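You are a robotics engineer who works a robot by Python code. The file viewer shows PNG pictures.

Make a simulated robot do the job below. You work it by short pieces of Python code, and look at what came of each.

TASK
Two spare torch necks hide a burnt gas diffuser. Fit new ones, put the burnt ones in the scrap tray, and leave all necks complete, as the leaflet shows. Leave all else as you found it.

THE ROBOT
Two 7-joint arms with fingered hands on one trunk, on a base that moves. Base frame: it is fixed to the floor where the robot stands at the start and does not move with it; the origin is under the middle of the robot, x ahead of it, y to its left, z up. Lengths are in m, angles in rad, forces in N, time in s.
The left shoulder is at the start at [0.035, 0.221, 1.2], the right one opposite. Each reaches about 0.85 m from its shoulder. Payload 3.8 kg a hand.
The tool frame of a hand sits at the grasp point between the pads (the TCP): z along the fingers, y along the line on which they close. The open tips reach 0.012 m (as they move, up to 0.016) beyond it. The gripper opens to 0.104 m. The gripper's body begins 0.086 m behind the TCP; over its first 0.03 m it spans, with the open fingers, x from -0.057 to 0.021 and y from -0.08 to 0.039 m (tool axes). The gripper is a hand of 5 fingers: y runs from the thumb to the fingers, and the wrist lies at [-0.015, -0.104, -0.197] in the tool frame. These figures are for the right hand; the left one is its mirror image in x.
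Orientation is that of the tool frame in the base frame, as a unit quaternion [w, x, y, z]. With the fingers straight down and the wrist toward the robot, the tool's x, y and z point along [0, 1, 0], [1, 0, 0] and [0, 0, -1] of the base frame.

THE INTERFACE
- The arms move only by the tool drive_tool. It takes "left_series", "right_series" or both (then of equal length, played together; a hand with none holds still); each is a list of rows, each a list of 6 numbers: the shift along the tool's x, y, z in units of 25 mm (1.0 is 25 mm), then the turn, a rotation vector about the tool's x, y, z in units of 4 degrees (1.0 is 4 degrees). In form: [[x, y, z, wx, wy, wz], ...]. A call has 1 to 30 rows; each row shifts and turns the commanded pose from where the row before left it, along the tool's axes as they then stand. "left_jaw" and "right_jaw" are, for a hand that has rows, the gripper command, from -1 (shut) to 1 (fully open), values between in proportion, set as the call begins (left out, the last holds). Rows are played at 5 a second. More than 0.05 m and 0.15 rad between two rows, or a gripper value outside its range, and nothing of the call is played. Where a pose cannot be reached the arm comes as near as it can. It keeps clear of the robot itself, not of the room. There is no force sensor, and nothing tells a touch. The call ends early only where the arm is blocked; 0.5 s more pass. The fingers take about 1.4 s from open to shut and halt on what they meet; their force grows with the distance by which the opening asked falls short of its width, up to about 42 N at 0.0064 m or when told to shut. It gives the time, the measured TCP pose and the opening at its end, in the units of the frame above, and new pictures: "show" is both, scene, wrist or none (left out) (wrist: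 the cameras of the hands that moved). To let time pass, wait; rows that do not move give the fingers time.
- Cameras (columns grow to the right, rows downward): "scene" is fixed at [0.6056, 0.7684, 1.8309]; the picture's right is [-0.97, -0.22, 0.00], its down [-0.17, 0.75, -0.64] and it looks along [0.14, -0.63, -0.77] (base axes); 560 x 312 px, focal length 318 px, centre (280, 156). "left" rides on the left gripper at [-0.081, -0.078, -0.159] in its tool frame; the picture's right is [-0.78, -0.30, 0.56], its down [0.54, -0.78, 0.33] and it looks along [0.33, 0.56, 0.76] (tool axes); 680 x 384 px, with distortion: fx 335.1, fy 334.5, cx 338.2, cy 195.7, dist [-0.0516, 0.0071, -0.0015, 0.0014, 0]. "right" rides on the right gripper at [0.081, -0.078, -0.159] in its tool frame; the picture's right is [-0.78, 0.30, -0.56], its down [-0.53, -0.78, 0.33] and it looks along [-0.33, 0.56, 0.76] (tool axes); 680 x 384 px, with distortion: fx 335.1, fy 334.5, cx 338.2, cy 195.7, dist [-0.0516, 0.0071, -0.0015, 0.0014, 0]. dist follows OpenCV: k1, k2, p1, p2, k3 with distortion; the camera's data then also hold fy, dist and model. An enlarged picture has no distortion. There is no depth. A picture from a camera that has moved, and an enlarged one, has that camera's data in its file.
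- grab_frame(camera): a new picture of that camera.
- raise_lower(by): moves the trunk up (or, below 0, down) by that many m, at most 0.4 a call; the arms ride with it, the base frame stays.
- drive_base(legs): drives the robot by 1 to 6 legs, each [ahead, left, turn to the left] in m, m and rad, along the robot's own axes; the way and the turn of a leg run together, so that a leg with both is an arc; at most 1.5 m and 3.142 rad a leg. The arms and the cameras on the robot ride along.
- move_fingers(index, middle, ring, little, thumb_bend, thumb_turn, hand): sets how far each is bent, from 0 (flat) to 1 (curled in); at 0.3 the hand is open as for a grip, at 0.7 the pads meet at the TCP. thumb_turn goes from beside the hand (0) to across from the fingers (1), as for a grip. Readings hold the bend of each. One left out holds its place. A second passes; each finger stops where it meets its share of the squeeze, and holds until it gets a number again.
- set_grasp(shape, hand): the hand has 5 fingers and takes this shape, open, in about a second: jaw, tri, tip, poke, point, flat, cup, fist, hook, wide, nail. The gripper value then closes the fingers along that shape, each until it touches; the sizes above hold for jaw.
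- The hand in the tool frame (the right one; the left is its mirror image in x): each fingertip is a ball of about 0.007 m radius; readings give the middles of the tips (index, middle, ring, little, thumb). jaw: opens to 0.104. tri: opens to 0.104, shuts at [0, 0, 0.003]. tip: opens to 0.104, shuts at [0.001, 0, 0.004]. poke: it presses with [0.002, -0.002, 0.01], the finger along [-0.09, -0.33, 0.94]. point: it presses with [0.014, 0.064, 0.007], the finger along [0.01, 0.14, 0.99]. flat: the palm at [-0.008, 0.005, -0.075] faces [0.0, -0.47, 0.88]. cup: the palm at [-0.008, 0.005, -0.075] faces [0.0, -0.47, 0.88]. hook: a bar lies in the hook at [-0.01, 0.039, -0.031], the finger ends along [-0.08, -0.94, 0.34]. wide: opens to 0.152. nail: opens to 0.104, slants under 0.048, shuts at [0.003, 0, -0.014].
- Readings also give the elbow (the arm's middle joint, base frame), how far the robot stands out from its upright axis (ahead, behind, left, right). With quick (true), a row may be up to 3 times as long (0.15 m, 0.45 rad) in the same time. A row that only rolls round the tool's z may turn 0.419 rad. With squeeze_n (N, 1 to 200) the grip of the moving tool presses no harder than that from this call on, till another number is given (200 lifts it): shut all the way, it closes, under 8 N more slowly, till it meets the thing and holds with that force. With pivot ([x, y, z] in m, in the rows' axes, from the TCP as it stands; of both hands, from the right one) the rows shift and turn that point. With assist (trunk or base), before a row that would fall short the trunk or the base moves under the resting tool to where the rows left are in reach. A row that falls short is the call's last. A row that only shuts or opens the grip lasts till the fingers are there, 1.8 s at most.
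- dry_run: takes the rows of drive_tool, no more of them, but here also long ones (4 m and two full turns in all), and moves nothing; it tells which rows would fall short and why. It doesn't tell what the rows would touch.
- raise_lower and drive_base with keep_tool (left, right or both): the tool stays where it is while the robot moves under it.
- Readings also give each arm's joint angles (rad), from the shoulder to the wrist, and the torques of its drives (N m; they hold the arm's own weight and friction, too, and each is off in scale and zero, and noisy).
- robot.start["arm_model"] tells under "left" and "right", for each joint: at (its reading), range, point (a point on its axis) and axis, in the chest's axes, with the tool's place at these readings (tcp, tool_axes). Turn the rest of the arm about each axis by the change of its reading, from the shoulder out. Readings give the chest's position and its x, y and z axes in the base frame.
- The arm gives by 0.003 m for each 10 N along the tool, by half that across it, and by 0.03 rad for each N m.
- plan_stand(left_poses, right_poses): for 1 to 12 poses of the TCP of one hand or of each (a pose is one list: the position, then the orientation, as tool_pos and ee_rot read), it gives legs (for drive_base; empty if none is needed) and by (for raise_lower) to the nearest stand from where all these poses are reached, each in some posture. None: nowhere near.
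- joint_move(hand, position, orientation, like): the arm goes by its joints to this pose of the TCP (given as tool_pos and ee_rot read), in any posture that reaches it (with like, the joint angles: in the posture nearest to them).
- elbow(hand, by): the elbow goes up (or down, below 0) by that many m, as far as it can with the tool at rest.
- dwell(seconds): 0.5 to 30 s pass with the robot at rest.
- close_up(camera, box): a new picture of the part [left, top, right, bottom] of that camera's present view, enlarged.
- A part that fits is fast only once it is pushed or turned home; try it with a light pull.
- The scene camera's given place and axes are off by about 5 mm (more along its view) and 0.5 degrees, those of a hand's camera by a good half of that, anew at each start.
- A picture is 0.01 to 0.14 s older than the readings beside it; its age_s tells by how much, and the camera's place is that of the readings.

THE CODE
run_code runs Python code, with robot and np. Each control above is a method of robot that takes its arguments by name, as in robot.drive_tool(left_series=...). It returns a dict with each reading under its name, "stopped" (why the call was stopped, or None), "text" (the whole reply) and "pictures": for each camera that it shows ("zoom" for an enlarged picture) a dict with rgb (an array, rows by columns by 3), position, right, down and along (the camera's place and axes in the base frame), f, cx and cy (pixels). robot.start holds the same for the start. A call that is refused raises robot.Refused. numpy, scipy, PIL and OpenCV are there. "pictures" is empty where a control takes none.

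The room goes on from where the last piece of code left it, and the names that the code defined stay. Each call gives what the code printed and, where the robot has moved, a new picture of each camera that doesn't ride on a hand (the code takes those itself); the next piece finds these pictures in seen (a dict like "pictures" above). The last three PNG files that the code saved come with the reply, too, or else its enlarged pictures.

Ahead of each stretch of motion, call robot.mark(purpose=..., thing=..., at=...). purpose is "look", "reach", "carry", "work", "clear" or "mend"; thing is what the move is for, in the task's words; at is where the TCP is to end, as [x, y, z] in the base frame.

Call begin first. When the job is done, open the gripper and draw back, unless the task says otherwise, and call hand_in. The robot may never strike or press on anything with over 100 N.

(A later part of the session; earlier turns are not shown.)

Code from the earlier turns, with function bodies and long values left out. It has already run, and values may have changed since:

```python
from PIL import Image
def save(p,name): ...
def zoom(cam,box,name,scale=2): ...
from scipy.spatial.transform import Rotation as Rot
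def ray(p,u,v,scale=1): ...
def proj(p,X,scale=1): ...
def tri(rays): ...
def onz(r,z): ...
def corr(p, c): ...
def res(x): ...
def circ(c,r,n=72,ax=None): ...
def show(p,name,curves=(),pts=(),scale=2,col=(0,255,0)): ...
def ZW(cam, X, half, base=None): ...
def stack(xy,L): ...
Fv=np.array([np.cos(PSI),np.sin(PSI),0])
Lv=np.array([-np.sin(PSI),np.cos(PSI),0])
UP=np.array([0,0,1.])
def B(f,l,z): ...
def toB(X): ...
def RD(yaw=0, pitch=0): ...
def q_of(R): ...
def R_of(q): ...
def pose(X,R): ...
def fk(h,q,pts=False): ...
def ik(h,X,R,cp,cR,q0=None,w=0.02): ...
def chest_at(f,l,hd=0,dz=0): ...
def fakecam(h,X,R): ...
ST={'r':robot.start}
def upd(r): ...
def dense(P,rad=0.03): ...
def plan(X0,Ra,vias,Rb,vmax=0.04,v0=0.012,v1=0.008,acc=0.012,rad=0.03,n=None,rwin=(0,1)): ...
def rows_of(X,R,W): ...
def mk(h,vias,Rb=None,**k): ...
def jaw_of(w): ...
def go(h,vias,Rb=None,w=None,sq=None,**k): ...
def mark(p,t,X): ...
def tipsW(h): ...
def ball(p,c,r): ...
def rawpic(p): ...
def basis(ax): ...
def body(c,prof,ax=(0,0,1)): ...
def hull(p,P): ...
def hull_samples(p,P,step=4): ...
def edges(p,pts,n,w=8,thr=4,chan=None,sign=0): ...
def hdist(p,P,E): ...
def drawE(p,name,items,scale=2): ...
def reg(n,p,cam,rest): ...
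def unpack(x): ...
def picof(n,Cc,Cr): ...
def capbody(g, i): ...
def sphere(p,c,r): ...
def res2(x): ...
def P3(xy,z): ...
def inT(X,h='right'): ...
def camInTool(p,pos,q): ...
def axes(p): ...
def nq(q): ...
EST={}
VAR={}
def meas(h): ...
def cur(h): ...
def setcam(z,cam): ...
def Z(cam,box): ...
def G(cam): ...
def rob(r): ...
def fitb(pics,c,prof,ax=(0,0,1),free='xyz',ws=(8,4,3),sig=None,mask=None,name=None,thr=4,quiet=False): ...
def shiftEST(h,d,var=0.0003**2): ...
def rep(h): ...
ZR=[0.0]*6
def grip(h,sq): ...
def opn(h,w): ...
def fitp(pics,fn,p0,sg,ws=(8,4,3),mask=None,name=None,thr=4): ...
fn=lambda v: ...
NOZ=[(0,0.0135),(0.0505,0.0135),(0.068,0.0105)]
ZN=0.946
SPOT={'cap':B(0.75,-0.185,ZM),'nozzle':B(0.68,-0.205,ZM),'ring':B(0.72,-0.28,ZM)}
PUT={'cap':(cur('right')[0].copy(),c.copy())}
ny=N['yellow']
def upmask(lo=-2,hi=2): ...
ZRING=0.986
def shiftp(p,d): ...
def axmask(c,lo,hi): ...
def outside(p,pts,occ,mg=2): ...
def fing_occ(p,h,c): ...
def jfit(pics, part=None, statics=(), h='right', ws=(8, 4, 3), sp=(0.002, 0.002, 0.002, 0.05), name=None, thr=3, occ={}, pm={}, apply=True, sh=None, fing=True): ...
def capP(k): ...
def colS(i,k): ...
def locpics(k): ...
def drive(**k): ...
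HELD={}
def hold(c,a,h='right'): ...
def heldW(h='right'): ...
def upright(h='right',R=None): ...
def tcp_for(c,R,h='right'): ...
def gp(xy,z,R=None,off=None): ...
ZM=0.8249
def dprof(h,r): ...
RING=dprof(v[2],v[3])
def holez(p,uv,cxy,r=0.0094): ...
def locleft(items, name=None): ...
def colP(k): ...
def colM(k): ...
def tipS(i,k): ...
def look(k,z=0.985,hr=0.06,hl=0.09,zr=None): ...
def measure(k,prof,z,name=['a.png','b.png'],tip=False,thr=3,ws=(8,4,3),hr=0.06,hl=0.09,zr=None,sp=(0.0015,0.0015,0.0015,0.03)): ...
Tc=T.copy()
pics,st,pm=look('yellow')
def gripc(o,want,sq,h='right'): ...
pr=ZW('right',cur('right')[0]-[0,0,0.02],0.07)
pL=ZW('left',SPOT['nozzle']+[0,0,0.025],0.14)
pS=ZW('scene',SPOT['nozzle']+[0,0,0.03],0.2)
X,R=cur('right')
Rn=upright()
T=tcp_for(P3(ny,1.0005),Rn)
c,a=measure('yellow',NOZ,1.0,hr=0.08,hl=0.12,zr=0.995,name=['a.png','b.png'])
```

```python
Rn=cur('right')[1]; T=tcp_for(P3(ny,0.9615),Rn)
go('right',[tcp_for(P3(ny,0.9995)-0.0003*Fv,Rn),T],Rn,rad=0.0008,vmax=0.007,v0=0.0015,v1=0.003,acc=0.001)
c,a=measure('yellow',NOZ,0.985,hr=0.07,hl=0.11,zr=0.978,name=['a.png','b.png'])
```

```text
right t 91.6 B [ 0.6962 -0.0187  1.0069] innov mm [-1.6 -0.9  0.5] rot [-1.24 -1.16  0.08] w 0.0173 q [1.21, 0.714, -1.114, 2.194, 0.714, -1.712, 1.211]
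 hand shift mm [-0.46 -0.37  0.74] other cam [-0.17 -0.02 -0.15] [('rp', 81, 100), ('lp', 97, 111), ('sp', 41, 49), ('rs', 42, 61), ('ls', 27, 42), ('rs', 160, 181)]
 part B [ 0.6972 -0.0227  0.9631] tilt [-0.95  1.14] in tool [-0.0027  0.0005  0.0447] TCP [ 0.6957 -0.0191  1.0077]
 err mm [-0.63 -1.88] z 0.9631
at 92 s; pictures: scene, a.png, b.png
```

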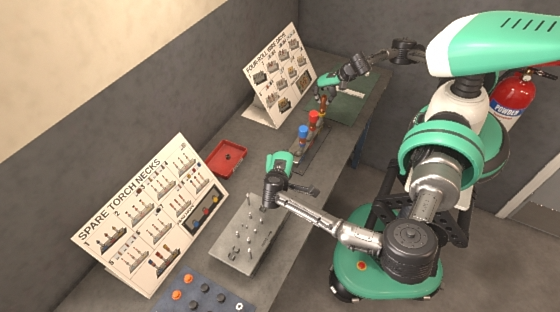

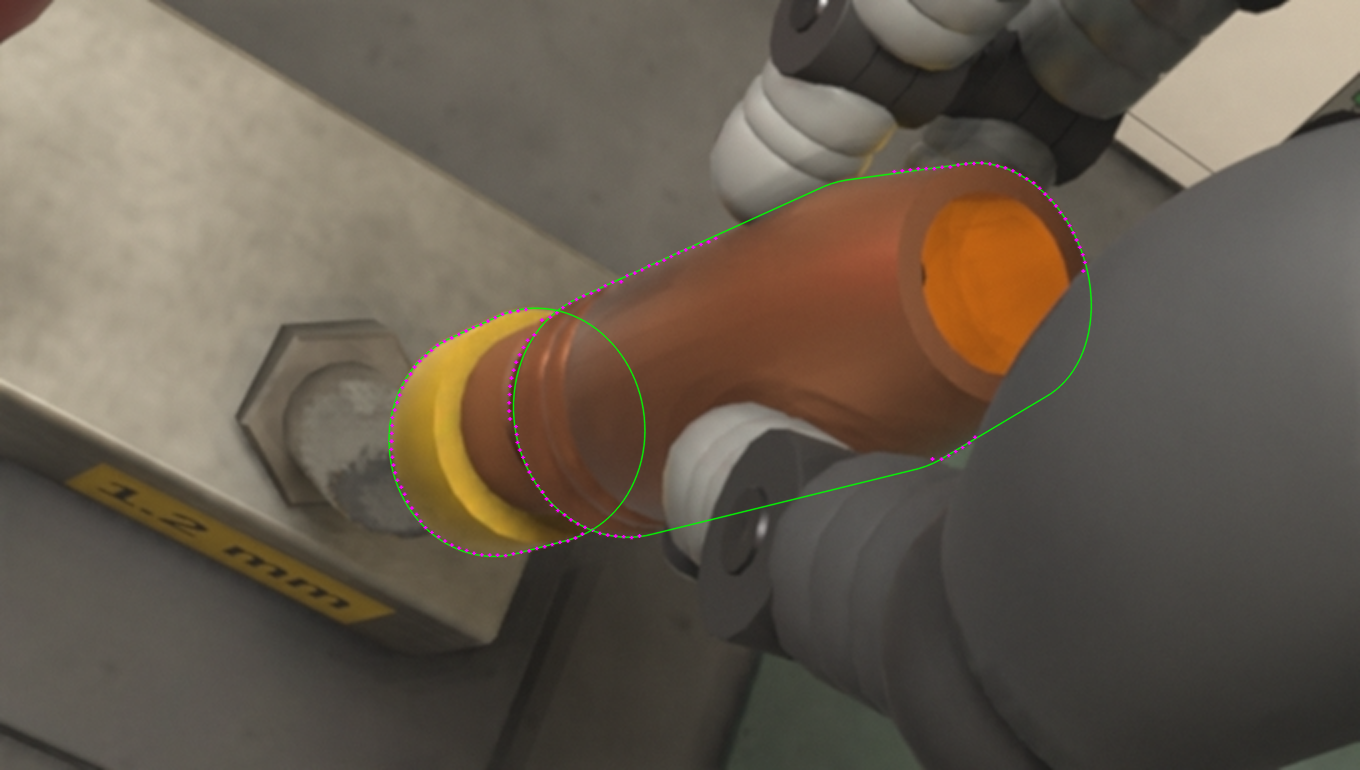

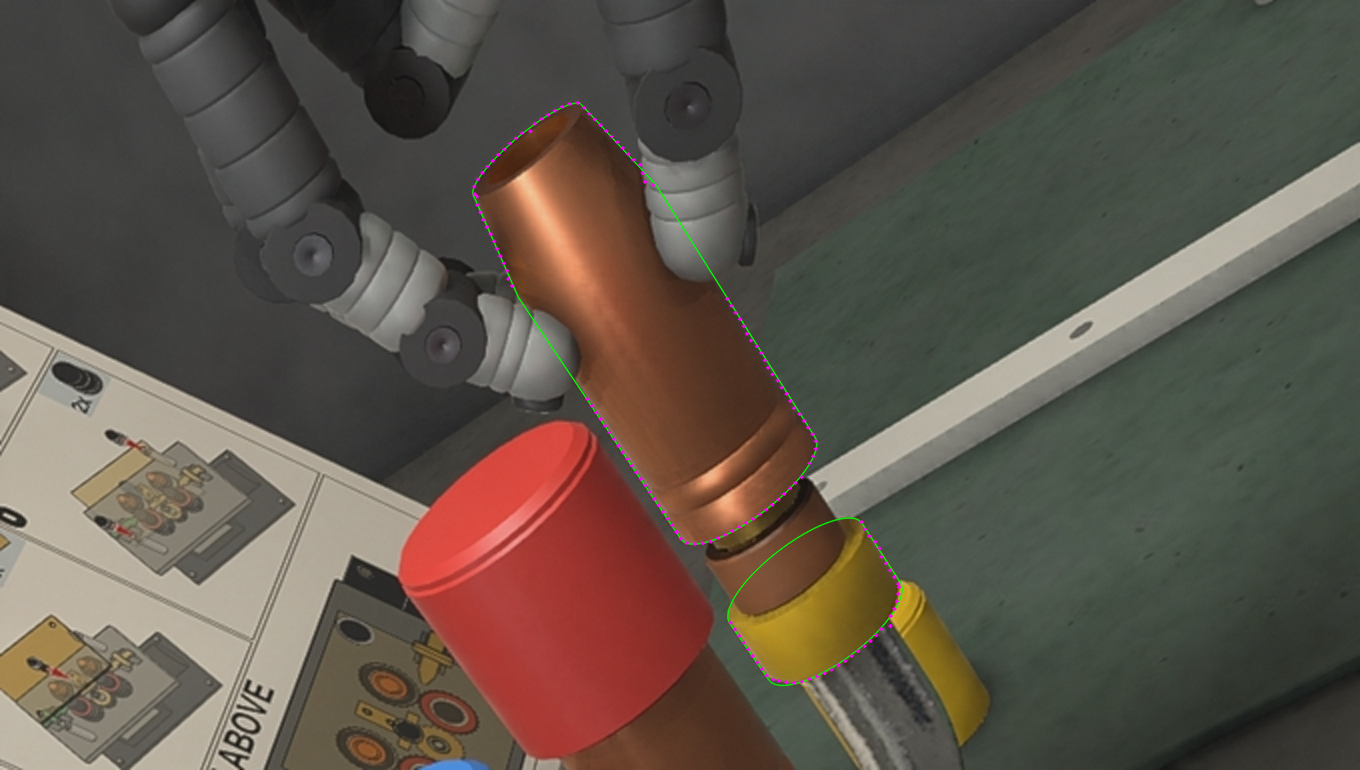

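```python
HELD['right']=(np.array([-0.0021,0.0003,0.0452]),HELD['right'][1])
Rn=RD()@Rot.from_rotvec(np.radians([-0.9,-0.8,0])).as_matrix(); T=tcp_for(P3(ny,0.9425),Rn)
mark('work','nozzle on the yellow neck',T)
go('right',[tcp_for(P3(ny,0.9615),Rn),T],Rn,rad=0.0008,vmax=0.004,v0=0.0015,v1=0.002,acc=0.001,rwin=(0,0.25)); Tc=T.copy()
X,R=cur('right'); pics,st,pm=look('yellow',z=0.975,hr=0.07,hl=0.10)
c,a=jfit(pics,(P3(ny,ZN+0.0005),NOZ,UP),st,pm=pm,name=['a.png','b.png'],sh=0.002,sp=(0.001,0.001,0.002,0.02),ws=(10,5,3))
```

```text
!! large deviation right [0.0003 0.0024 0.0051]
right t 93.2 B [ 0.6965 -0.0156  0.9928] innov mm [-0.3  2.4  5.1] rot [-1.46 -0.69  0.1 ] w 0.0181 q [1.189, 0.721, -1.145, 2.183, 0.681, -1.67, 1.227]
 hand shift mm [ 0.52 -0.88  0.67] other cam [-0.72 -0.25  0.06] [('rp', 48, 86), ('lp', 69, 100), ('sp', 23, 49), ('rs', 23, 54), ('ls', 32, 42), ('rs', 160, 184)]
 part B [ 0.699  -0.0217  0.9462] tilt [-0.26  1.02] in tool [-0.0046  0.0007  0.0473] TCP [ 0.6971 -0.0165  0.9934]
at 93 s; pictures: scene, a.png, b.png
```

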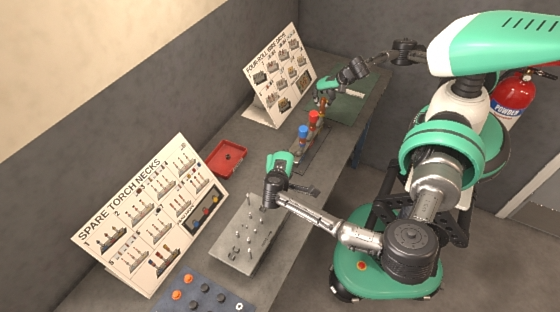

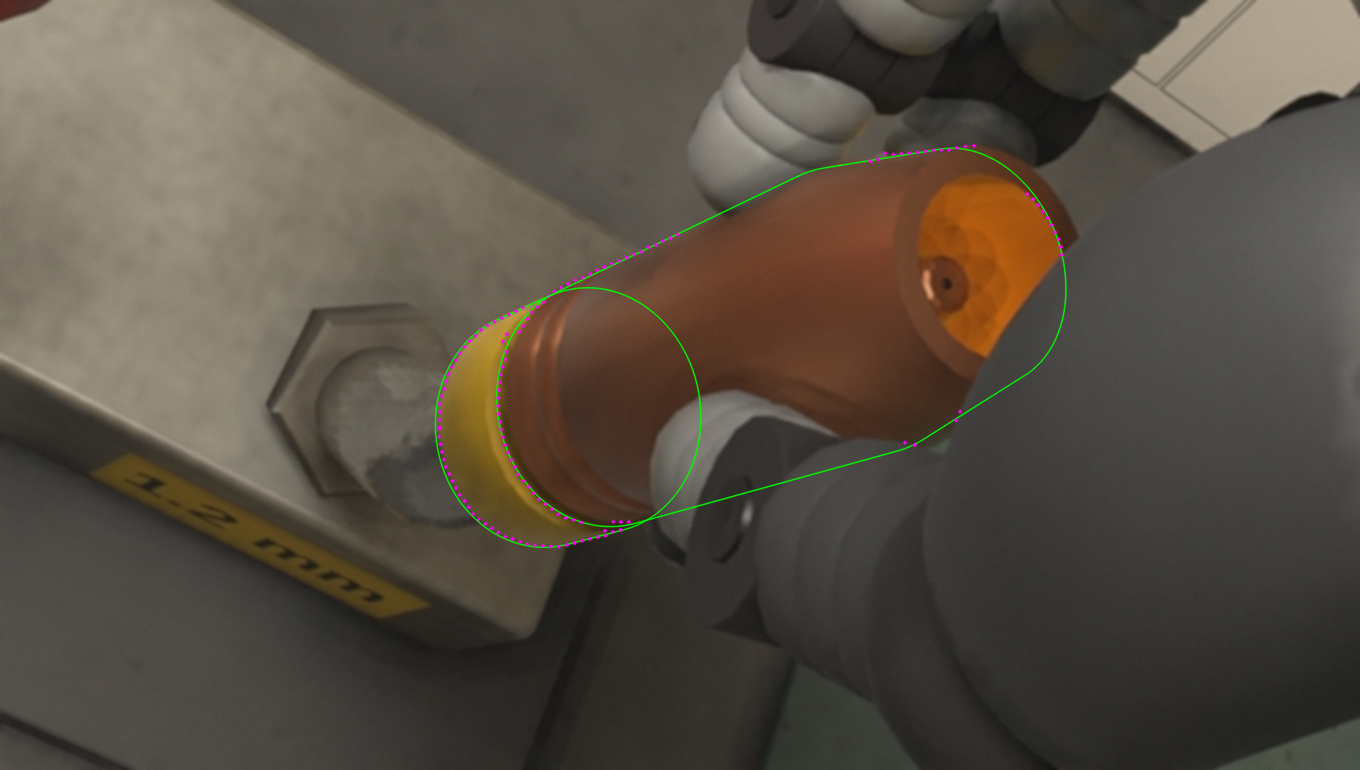

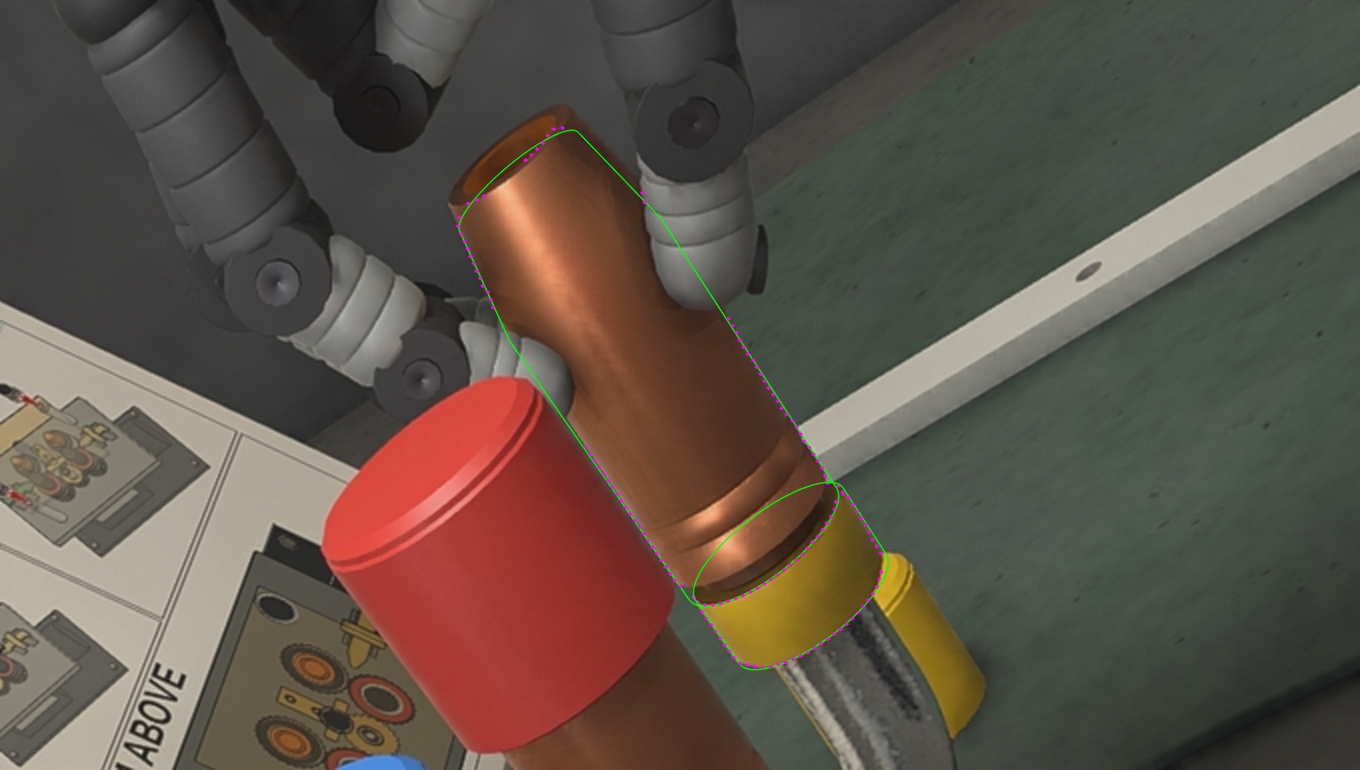

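```python
pics,st,pm=look('yellow',z=0.975,hr=0.07,hl=0.10)
c,a=jfit(pics,(P3(ny,ZN+0.003),NOZ,UP),st,pm=pm,name=['a.png','b.png'],sh=0.001,sp=(0.001,0.001,0.002,0.02),ws=(5,3,3))
print(toB(Tc),ST['r']['right_joint torques'],ST['r']['right_fingertips'])
```

```text
hand shift mm [ 0.02 -0.02 -0.  ] other cam [-0.87 -0.24 -0.11] [('rp', 57, 99), ('lp', 91, 118), ('sp', 38, 46), ('rs', 18, 54), ('ls', 22, 46), ('rs', 160, 183)]
 part B [ 0.6987 -0.021   0.95  ] tilt [-0.98  0.67] in tool [-0.0039  0.0005  0.0435] TCP [ 0.6971 -0.0165  0.9934]
[ 0.6968 -0.0181  0.9877] [9.61, 1.15, 4.04, -0.08, 0.46, -0.51, -0.27] [[0.0088, 0.0121, 0.0034], [-0.0104, 0.0159, 0.0028], [-0.025, -0.0051, -0.0656], [-0.0374, -0.0061, -0.0702], [-0.0008, -0.0163, 0.0018]]
at 93 s; pictures: a.png, b.png
```

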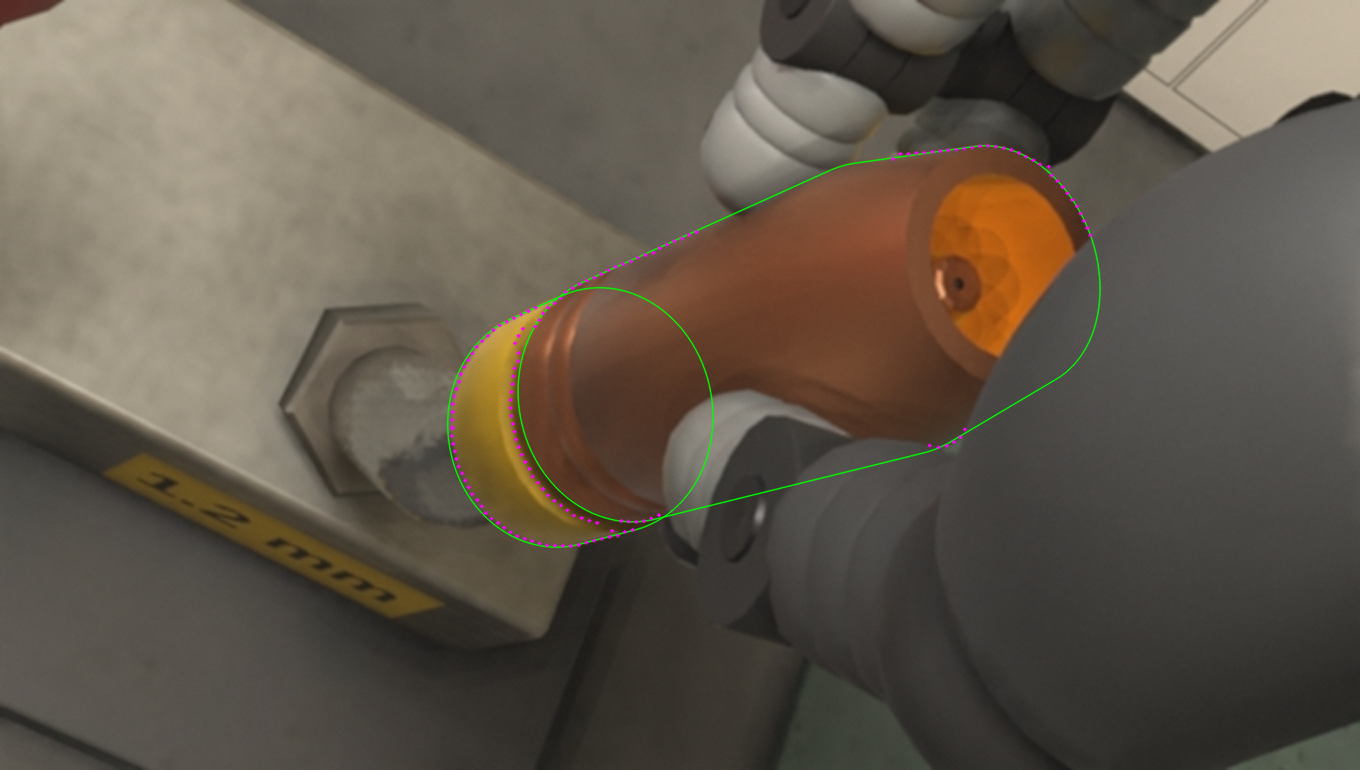

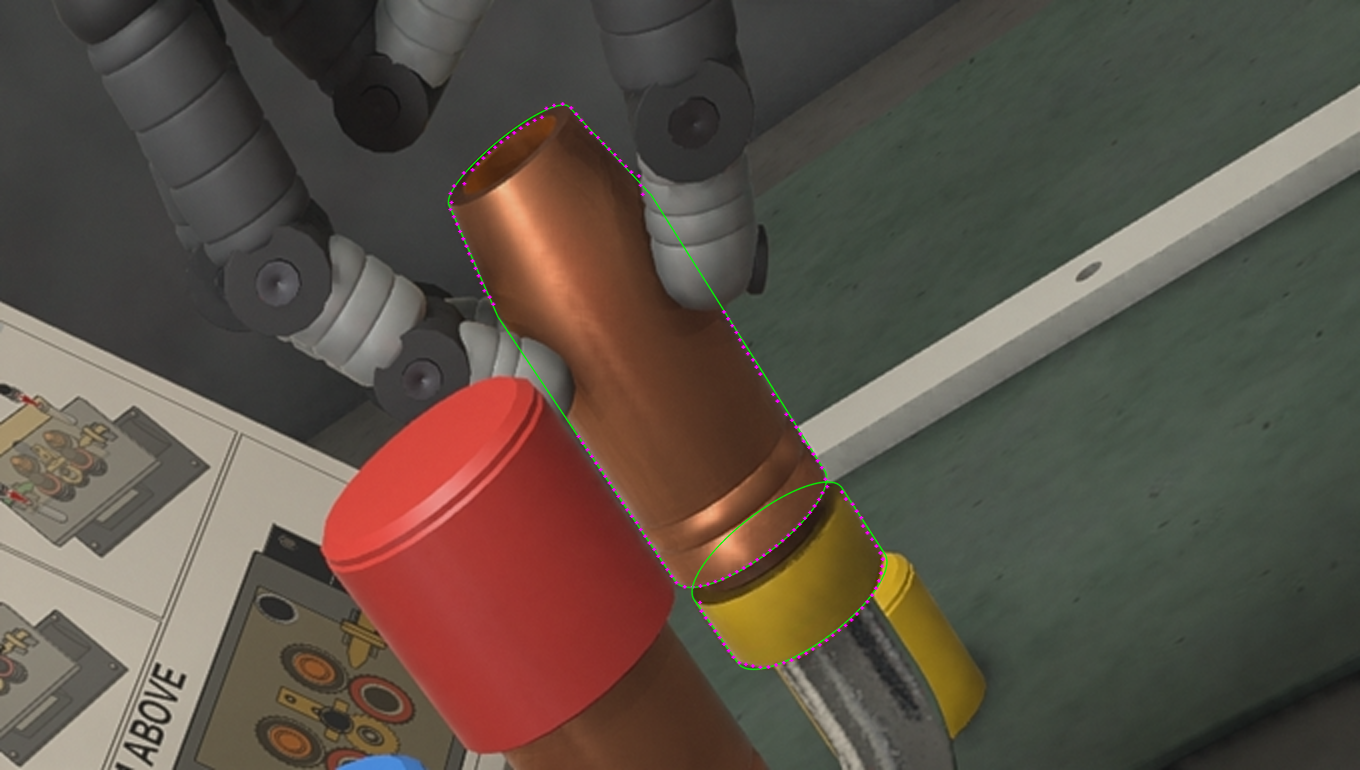

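```python
def rel(h,dB,n=2,rot=(0,0,0),**k):
    X,R=cur(h); d=R.T@B(*dB)/n/0.025; return drive(**{h+'_series':[[float(x) for x in list(d)+[v/4/n for v in rot]]]*n},**k)
rel('right',(0.0,-0.0024,-0.001),n=3); Tc=Tc+B(0,-0.0024,-0.001)
pics,st,pm=look('yellow',z=0.975,hr=0.07,hl=0.10)
c,a=jfit(pics,(P3(ny,ZN+0.002),NOZ,UP),st,pm=pm,name=['a.png','b.png'],sh=0.002,sp=(0.001,0.001,0.002,0.02),ws=(10,5,3,3))
print(toB(Tc),ST['r']['right_joint torques'],ST['r']['right_fingertips'])
```

```text
right t 93.9 B [ 0.697  -0.0186  0.9925] innov mm [-0.4  1.2  0.2] rot [-1.45 -0.62  0.07] w 0.0181 q [1.187, 0.728, -1.143, 2.187, 0.681, -1.665, 1.225]
 hand shift mm [0.2  0.96 0.3 ] other cam [-0.58 -0.23  0.09] [('rp', 54, 88), ('lp', 75, 102), ('sp', 24, 51), ('rs', 25, 54), ('ls', 31, 45), ('rs', 159, 183)]
 part B [ 0.699  -0.0214  0.9461] tilt [-0.4 -0.6] in tool [-0.0032  0.0006  0.0468] TCP [ 0.6972 -0.0177  0.9928]
[ 0.6968 -0.0205  0.9867] [8.52, 2.07, 4.08, 0.21, 0.29, -0.61, -0.29] [[0.0088, 0.0121, 0.0034], [-0.0104, 0.0159, 0.0028], [-0.025, -0.0051, -0.0656], [-0.0374, -0.0061, -0.0702], [-0.0006, -0.0181, 0.0029]]
at 94 s; pictures: scene, a.png, b.png
```

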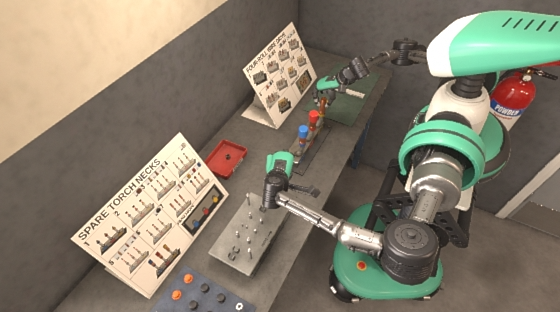

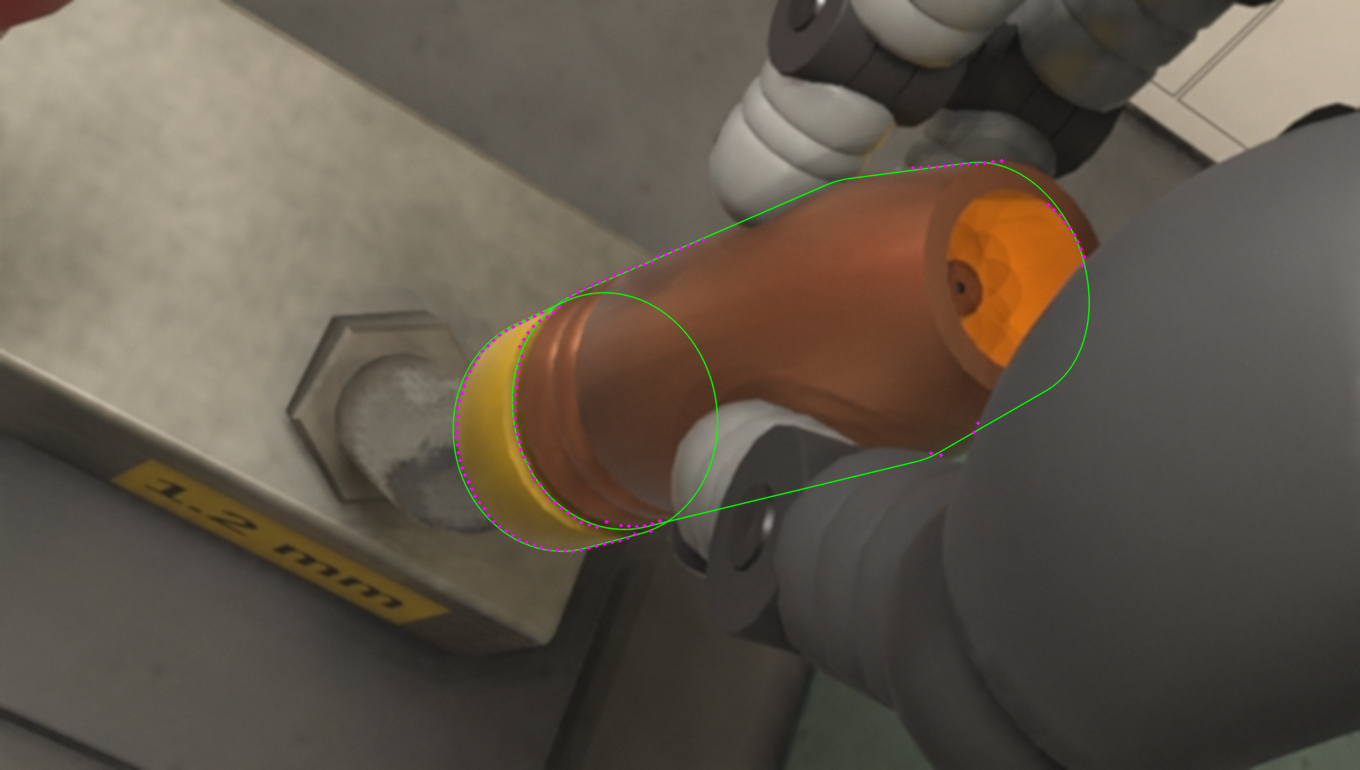

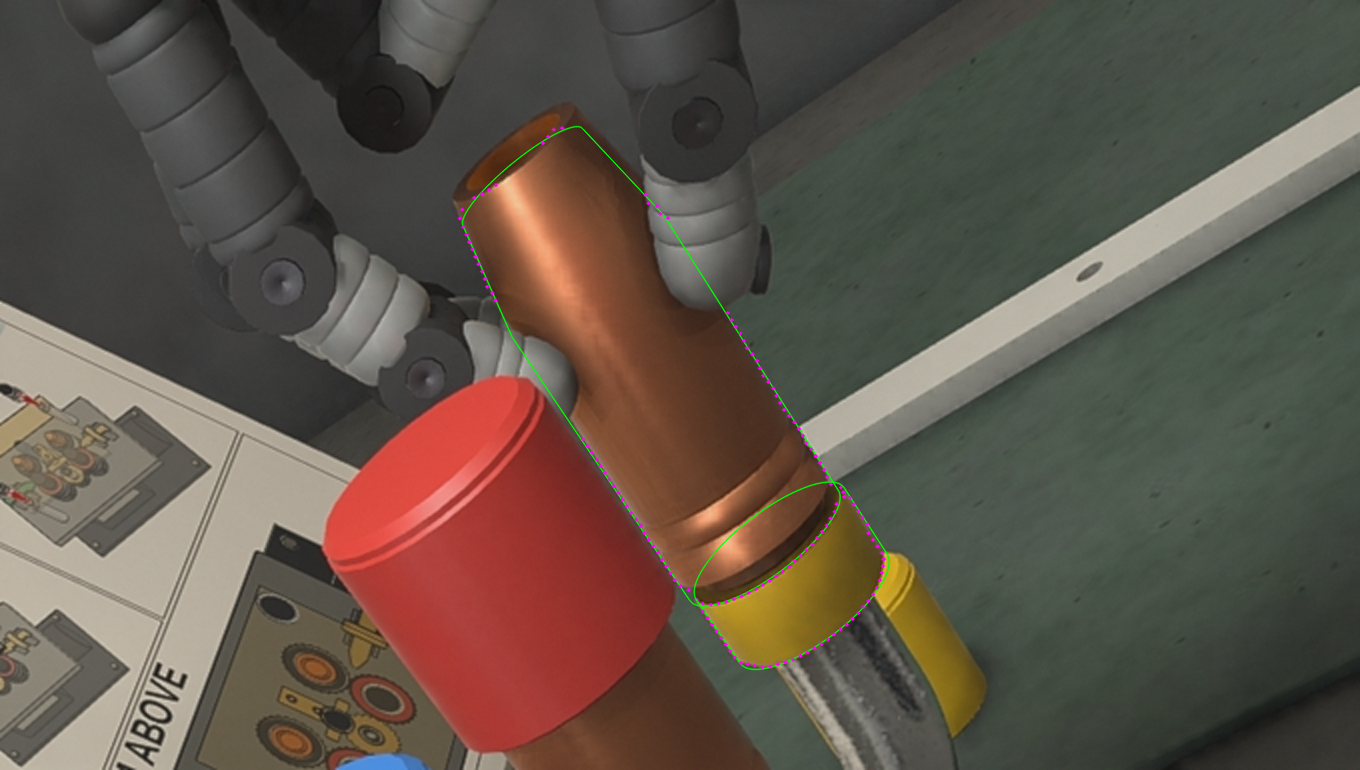

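```python
box=[385,45,498,109]
pA=Z('left',box)
rel('right',(-0.0005,-0.001,-0.004),n=4,right_jaw=-1,squeeze_n=32); Tc=Tc+B(-0.0005,-0.001,-0.004)
pB=Z('left',box)
Image.fromarray(np.vstack([pA['rgb'],pB['rgb']])).resize((1020,1155),Image.LANCZOS).save('a.png')
pr=ZW('right',P3(ny,0.975),0.07); show(pr,'b.png')
print(toB(Tc),ST['r']['right_joint torques'],ST['r']['right_fingertips'])
```

```text
right t 94.9 B [ 0.6962 -0.0184  0.9889] innov mm [-1.6  0.9  0.5] rot [-1.49 -0.45  0.02] w 0.0163 q [1.178, 0.731, -1.148, 2.192, 0.672, -1.656, 1.229]
[ 0.6963 -0.0215  0.9827] [8.2, 2.99, 3.51, -0.32, 0.33, -1.55, -0.34] [[0.0083, 0.0105, 0.0016], [-0.0104, 0.0159, 0.0028], [-0.025, -0.0051, -0.0656], [-0.0374, -0.0061, -0.0702], [-0.0013, -0.0169, 0.0021]]
at 95 s; pictures: scene, a.png, b.png
```

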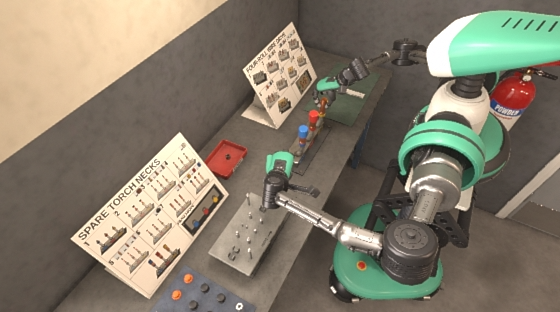

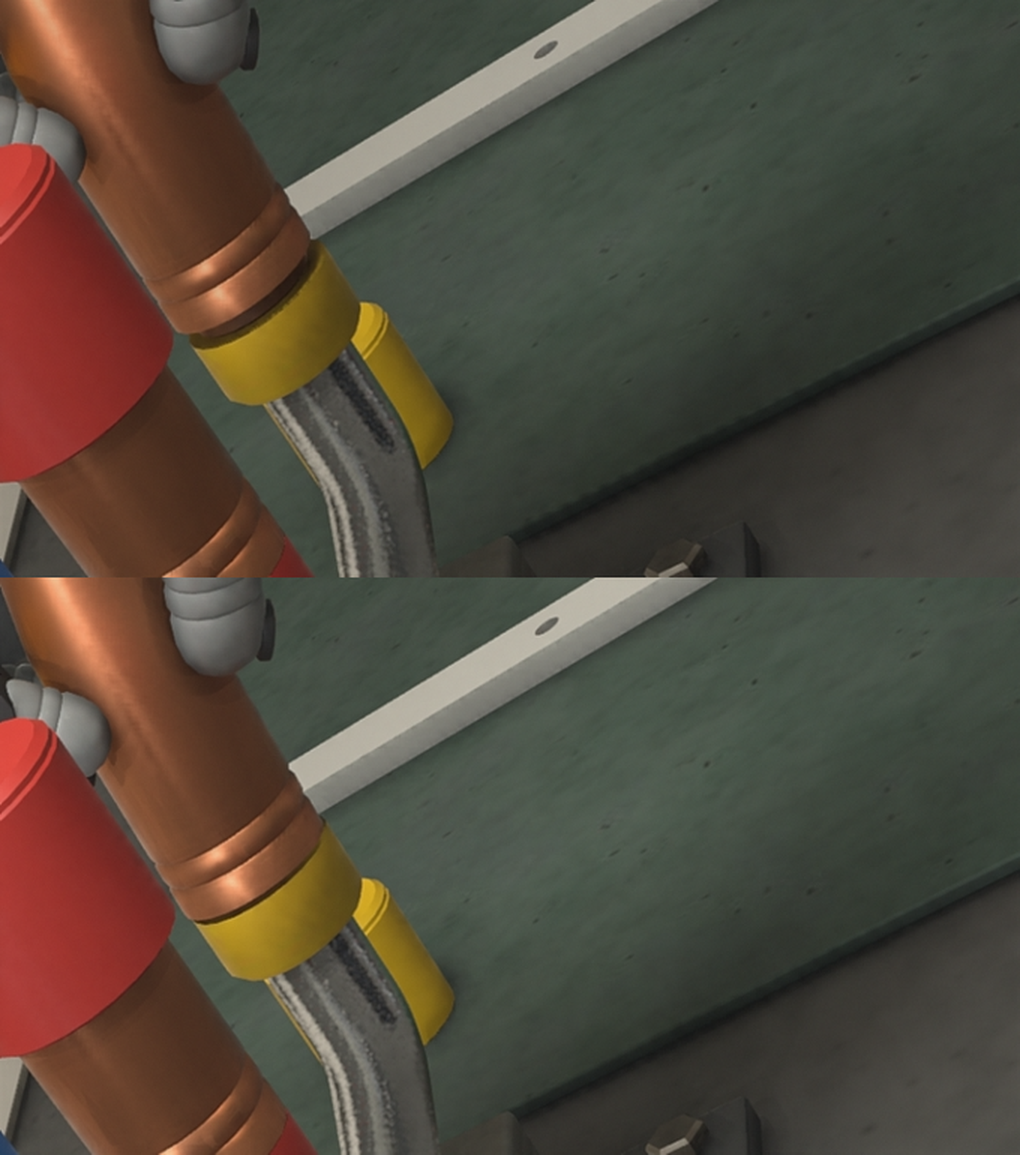

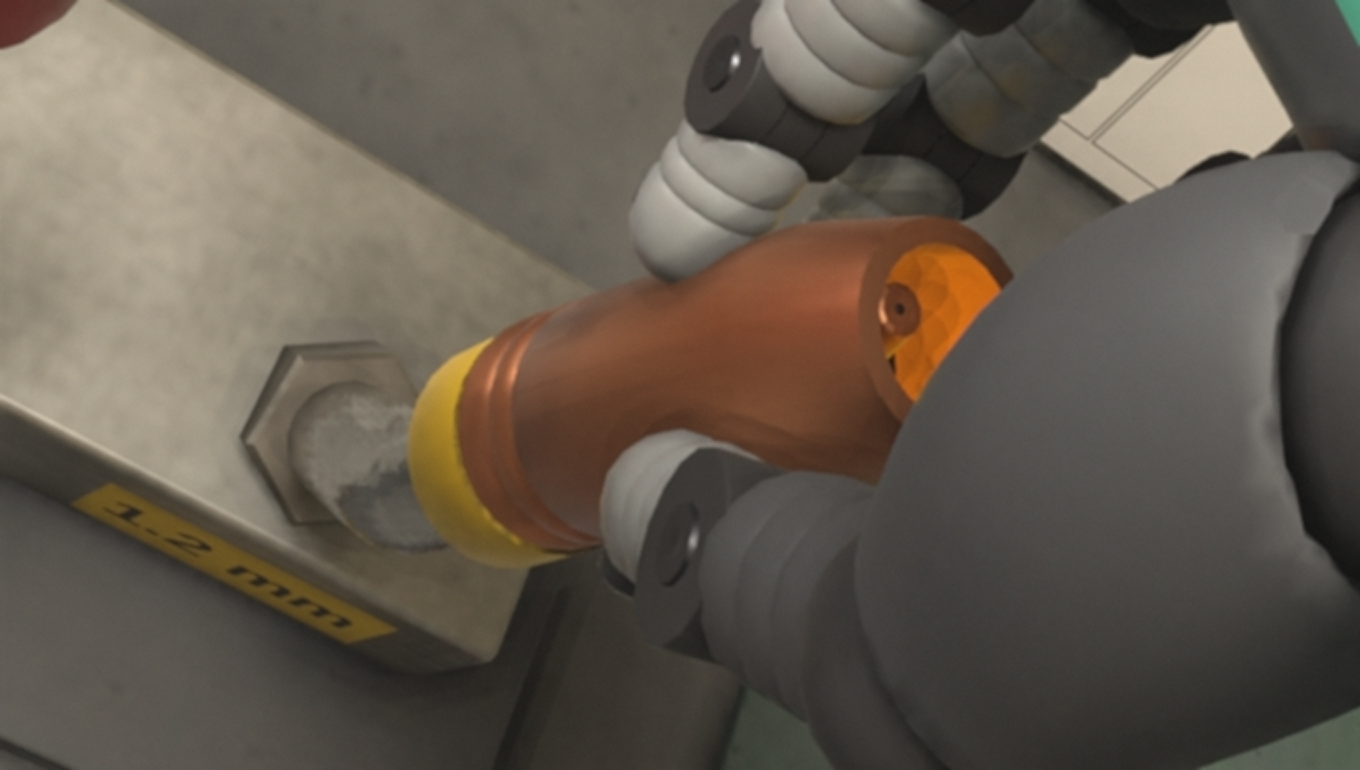

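```python
pics,st,pm=look('yellow',z=0.975,hr=0.07,hl=0.10)
jfit(pics,None,st,sh=0.002,ws=(12,6,3))
pics,st,pm=look('yellow',z=0.975,hr=0.07,hl=0.10)
c,a=jfit(pics,(P3(ny,ZN+0.0005),NOZ,UP-0.02*Fv-0.02*Lv),st,pm=pm,name=['a.png','b.png'],sh=0.001,sp=(0.001,0.001,0.001,0.03),ws=(10,5,3,3))
```

```text
hand shift mm [-0.17  0.99 -0.11] other cam [-0.34 -0.1  -0.02] [('rs', 44, 61), ('ls', 30, 47), ('rs', 156, 183)]
 TCP [ 0.6961 -0.0175  0.9888]
 hand shift mm [ 0.05 -0.   -0.09] other cam [-0.4  -0.16 -0.04] [('rp', 72, 88), ('lp', 74, 120), ('sp', 39, 48), ('rs', 40, 53), ('ls', 28, 44), ('rs', 156, 183)]
 part B [ 0.6984 -0.0206  0.9462] tilt [-1.77 -2.56] in tool [-0.0028  0.0012  0.0426] TCP [ 0.6961 -0.0175  0.9887]
at 95 s; pictures: a.png, b.png
```

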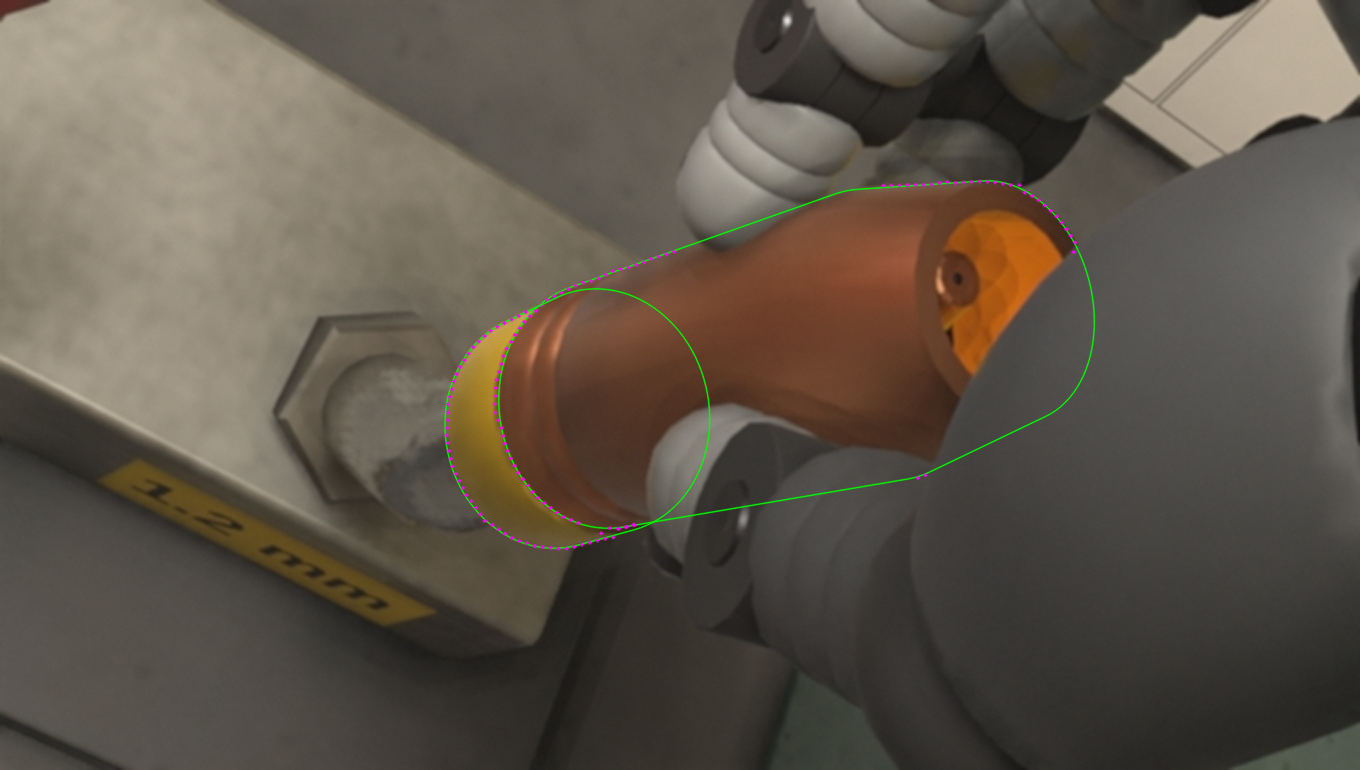

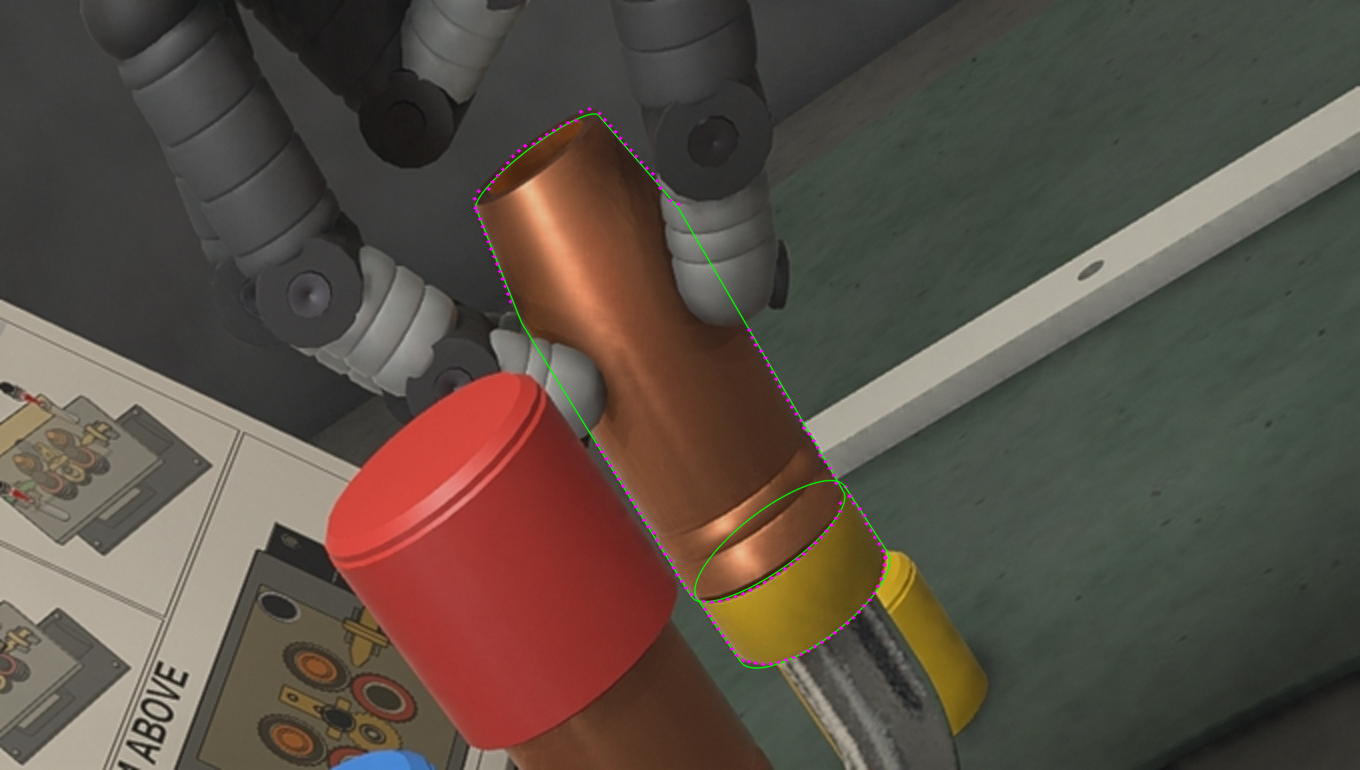

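```python
pA=Z('left',box)
rel('right',(0.0017,0.0024,-0.0007),n=3); Tc=Tc+B(0.0017,0.0024,-0.0007)
pB=Z('left',box)
Image.fromarray(np.vstack([pA['rgb'],pB['rgb']])).resize((1020,1155),Image.LANCZOS).save('c.png')
pics,st,pm=look('yellow',z=0.975,hr=0.07,hl=0.10)
jfit(pics,None,st,sh=0.002,ws=(12,6,3))
pics,st,pm=look('yellow',z=0.975,hr=0.07,hl=0.10)
c,a=jfit(pics,(P3(ny,ZN),NOZ,UP),st,pm=pm,name=['a.png','b.png'],sh=0.001,sp=(0.001,0.001,0.001,0.03),ws=(10,5,3,3))
print(toB(Tc),ST['r']['right_joint torques'])
```

```text
right t 95.9 B [ 0.6976 -0.0155  0.988 ] innov mm [-0.9 -1.5 -0.1] rot [-1.37 -0.61  0.05] w 0.0163 q [1.18, 0.723, -1.15, 2.18, 0.672, -1.658, 1.227]
 hand shift mm [-0.26 -0.64  0.19] other cam [-0.22 -0.18  0.24] [('rs', 27, 62), ('ls', 17, 40), ('rs', 159, 182)]
 TCP [ 0.6973 -0.0161  0.9882]
 hand shift mm [ 0.06  0.01 -0.08] other cam [-0.88 -0.33  0.07] [('rp', 76, 91), ('lp', 89, 119), ('sp', 37, 46), ('rs', 20, 52), ('ls', 19, 43), ('rs', 159, 184)]
 part B [ 0.6984 -0.0209  0.9457] tilt [-0.16 -0.77] in tool [-0.0043 -0.      0.0424] TCP [ 0.6974 -0.0161  0.9881]
[ 0.698  -0.0191  0.982 ] [10.24, 1.85, 3.95, -0.61, 0.03, -0.92, -0.23]
at 96 s; pictures: scene, c.png, a.png, b.png
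```

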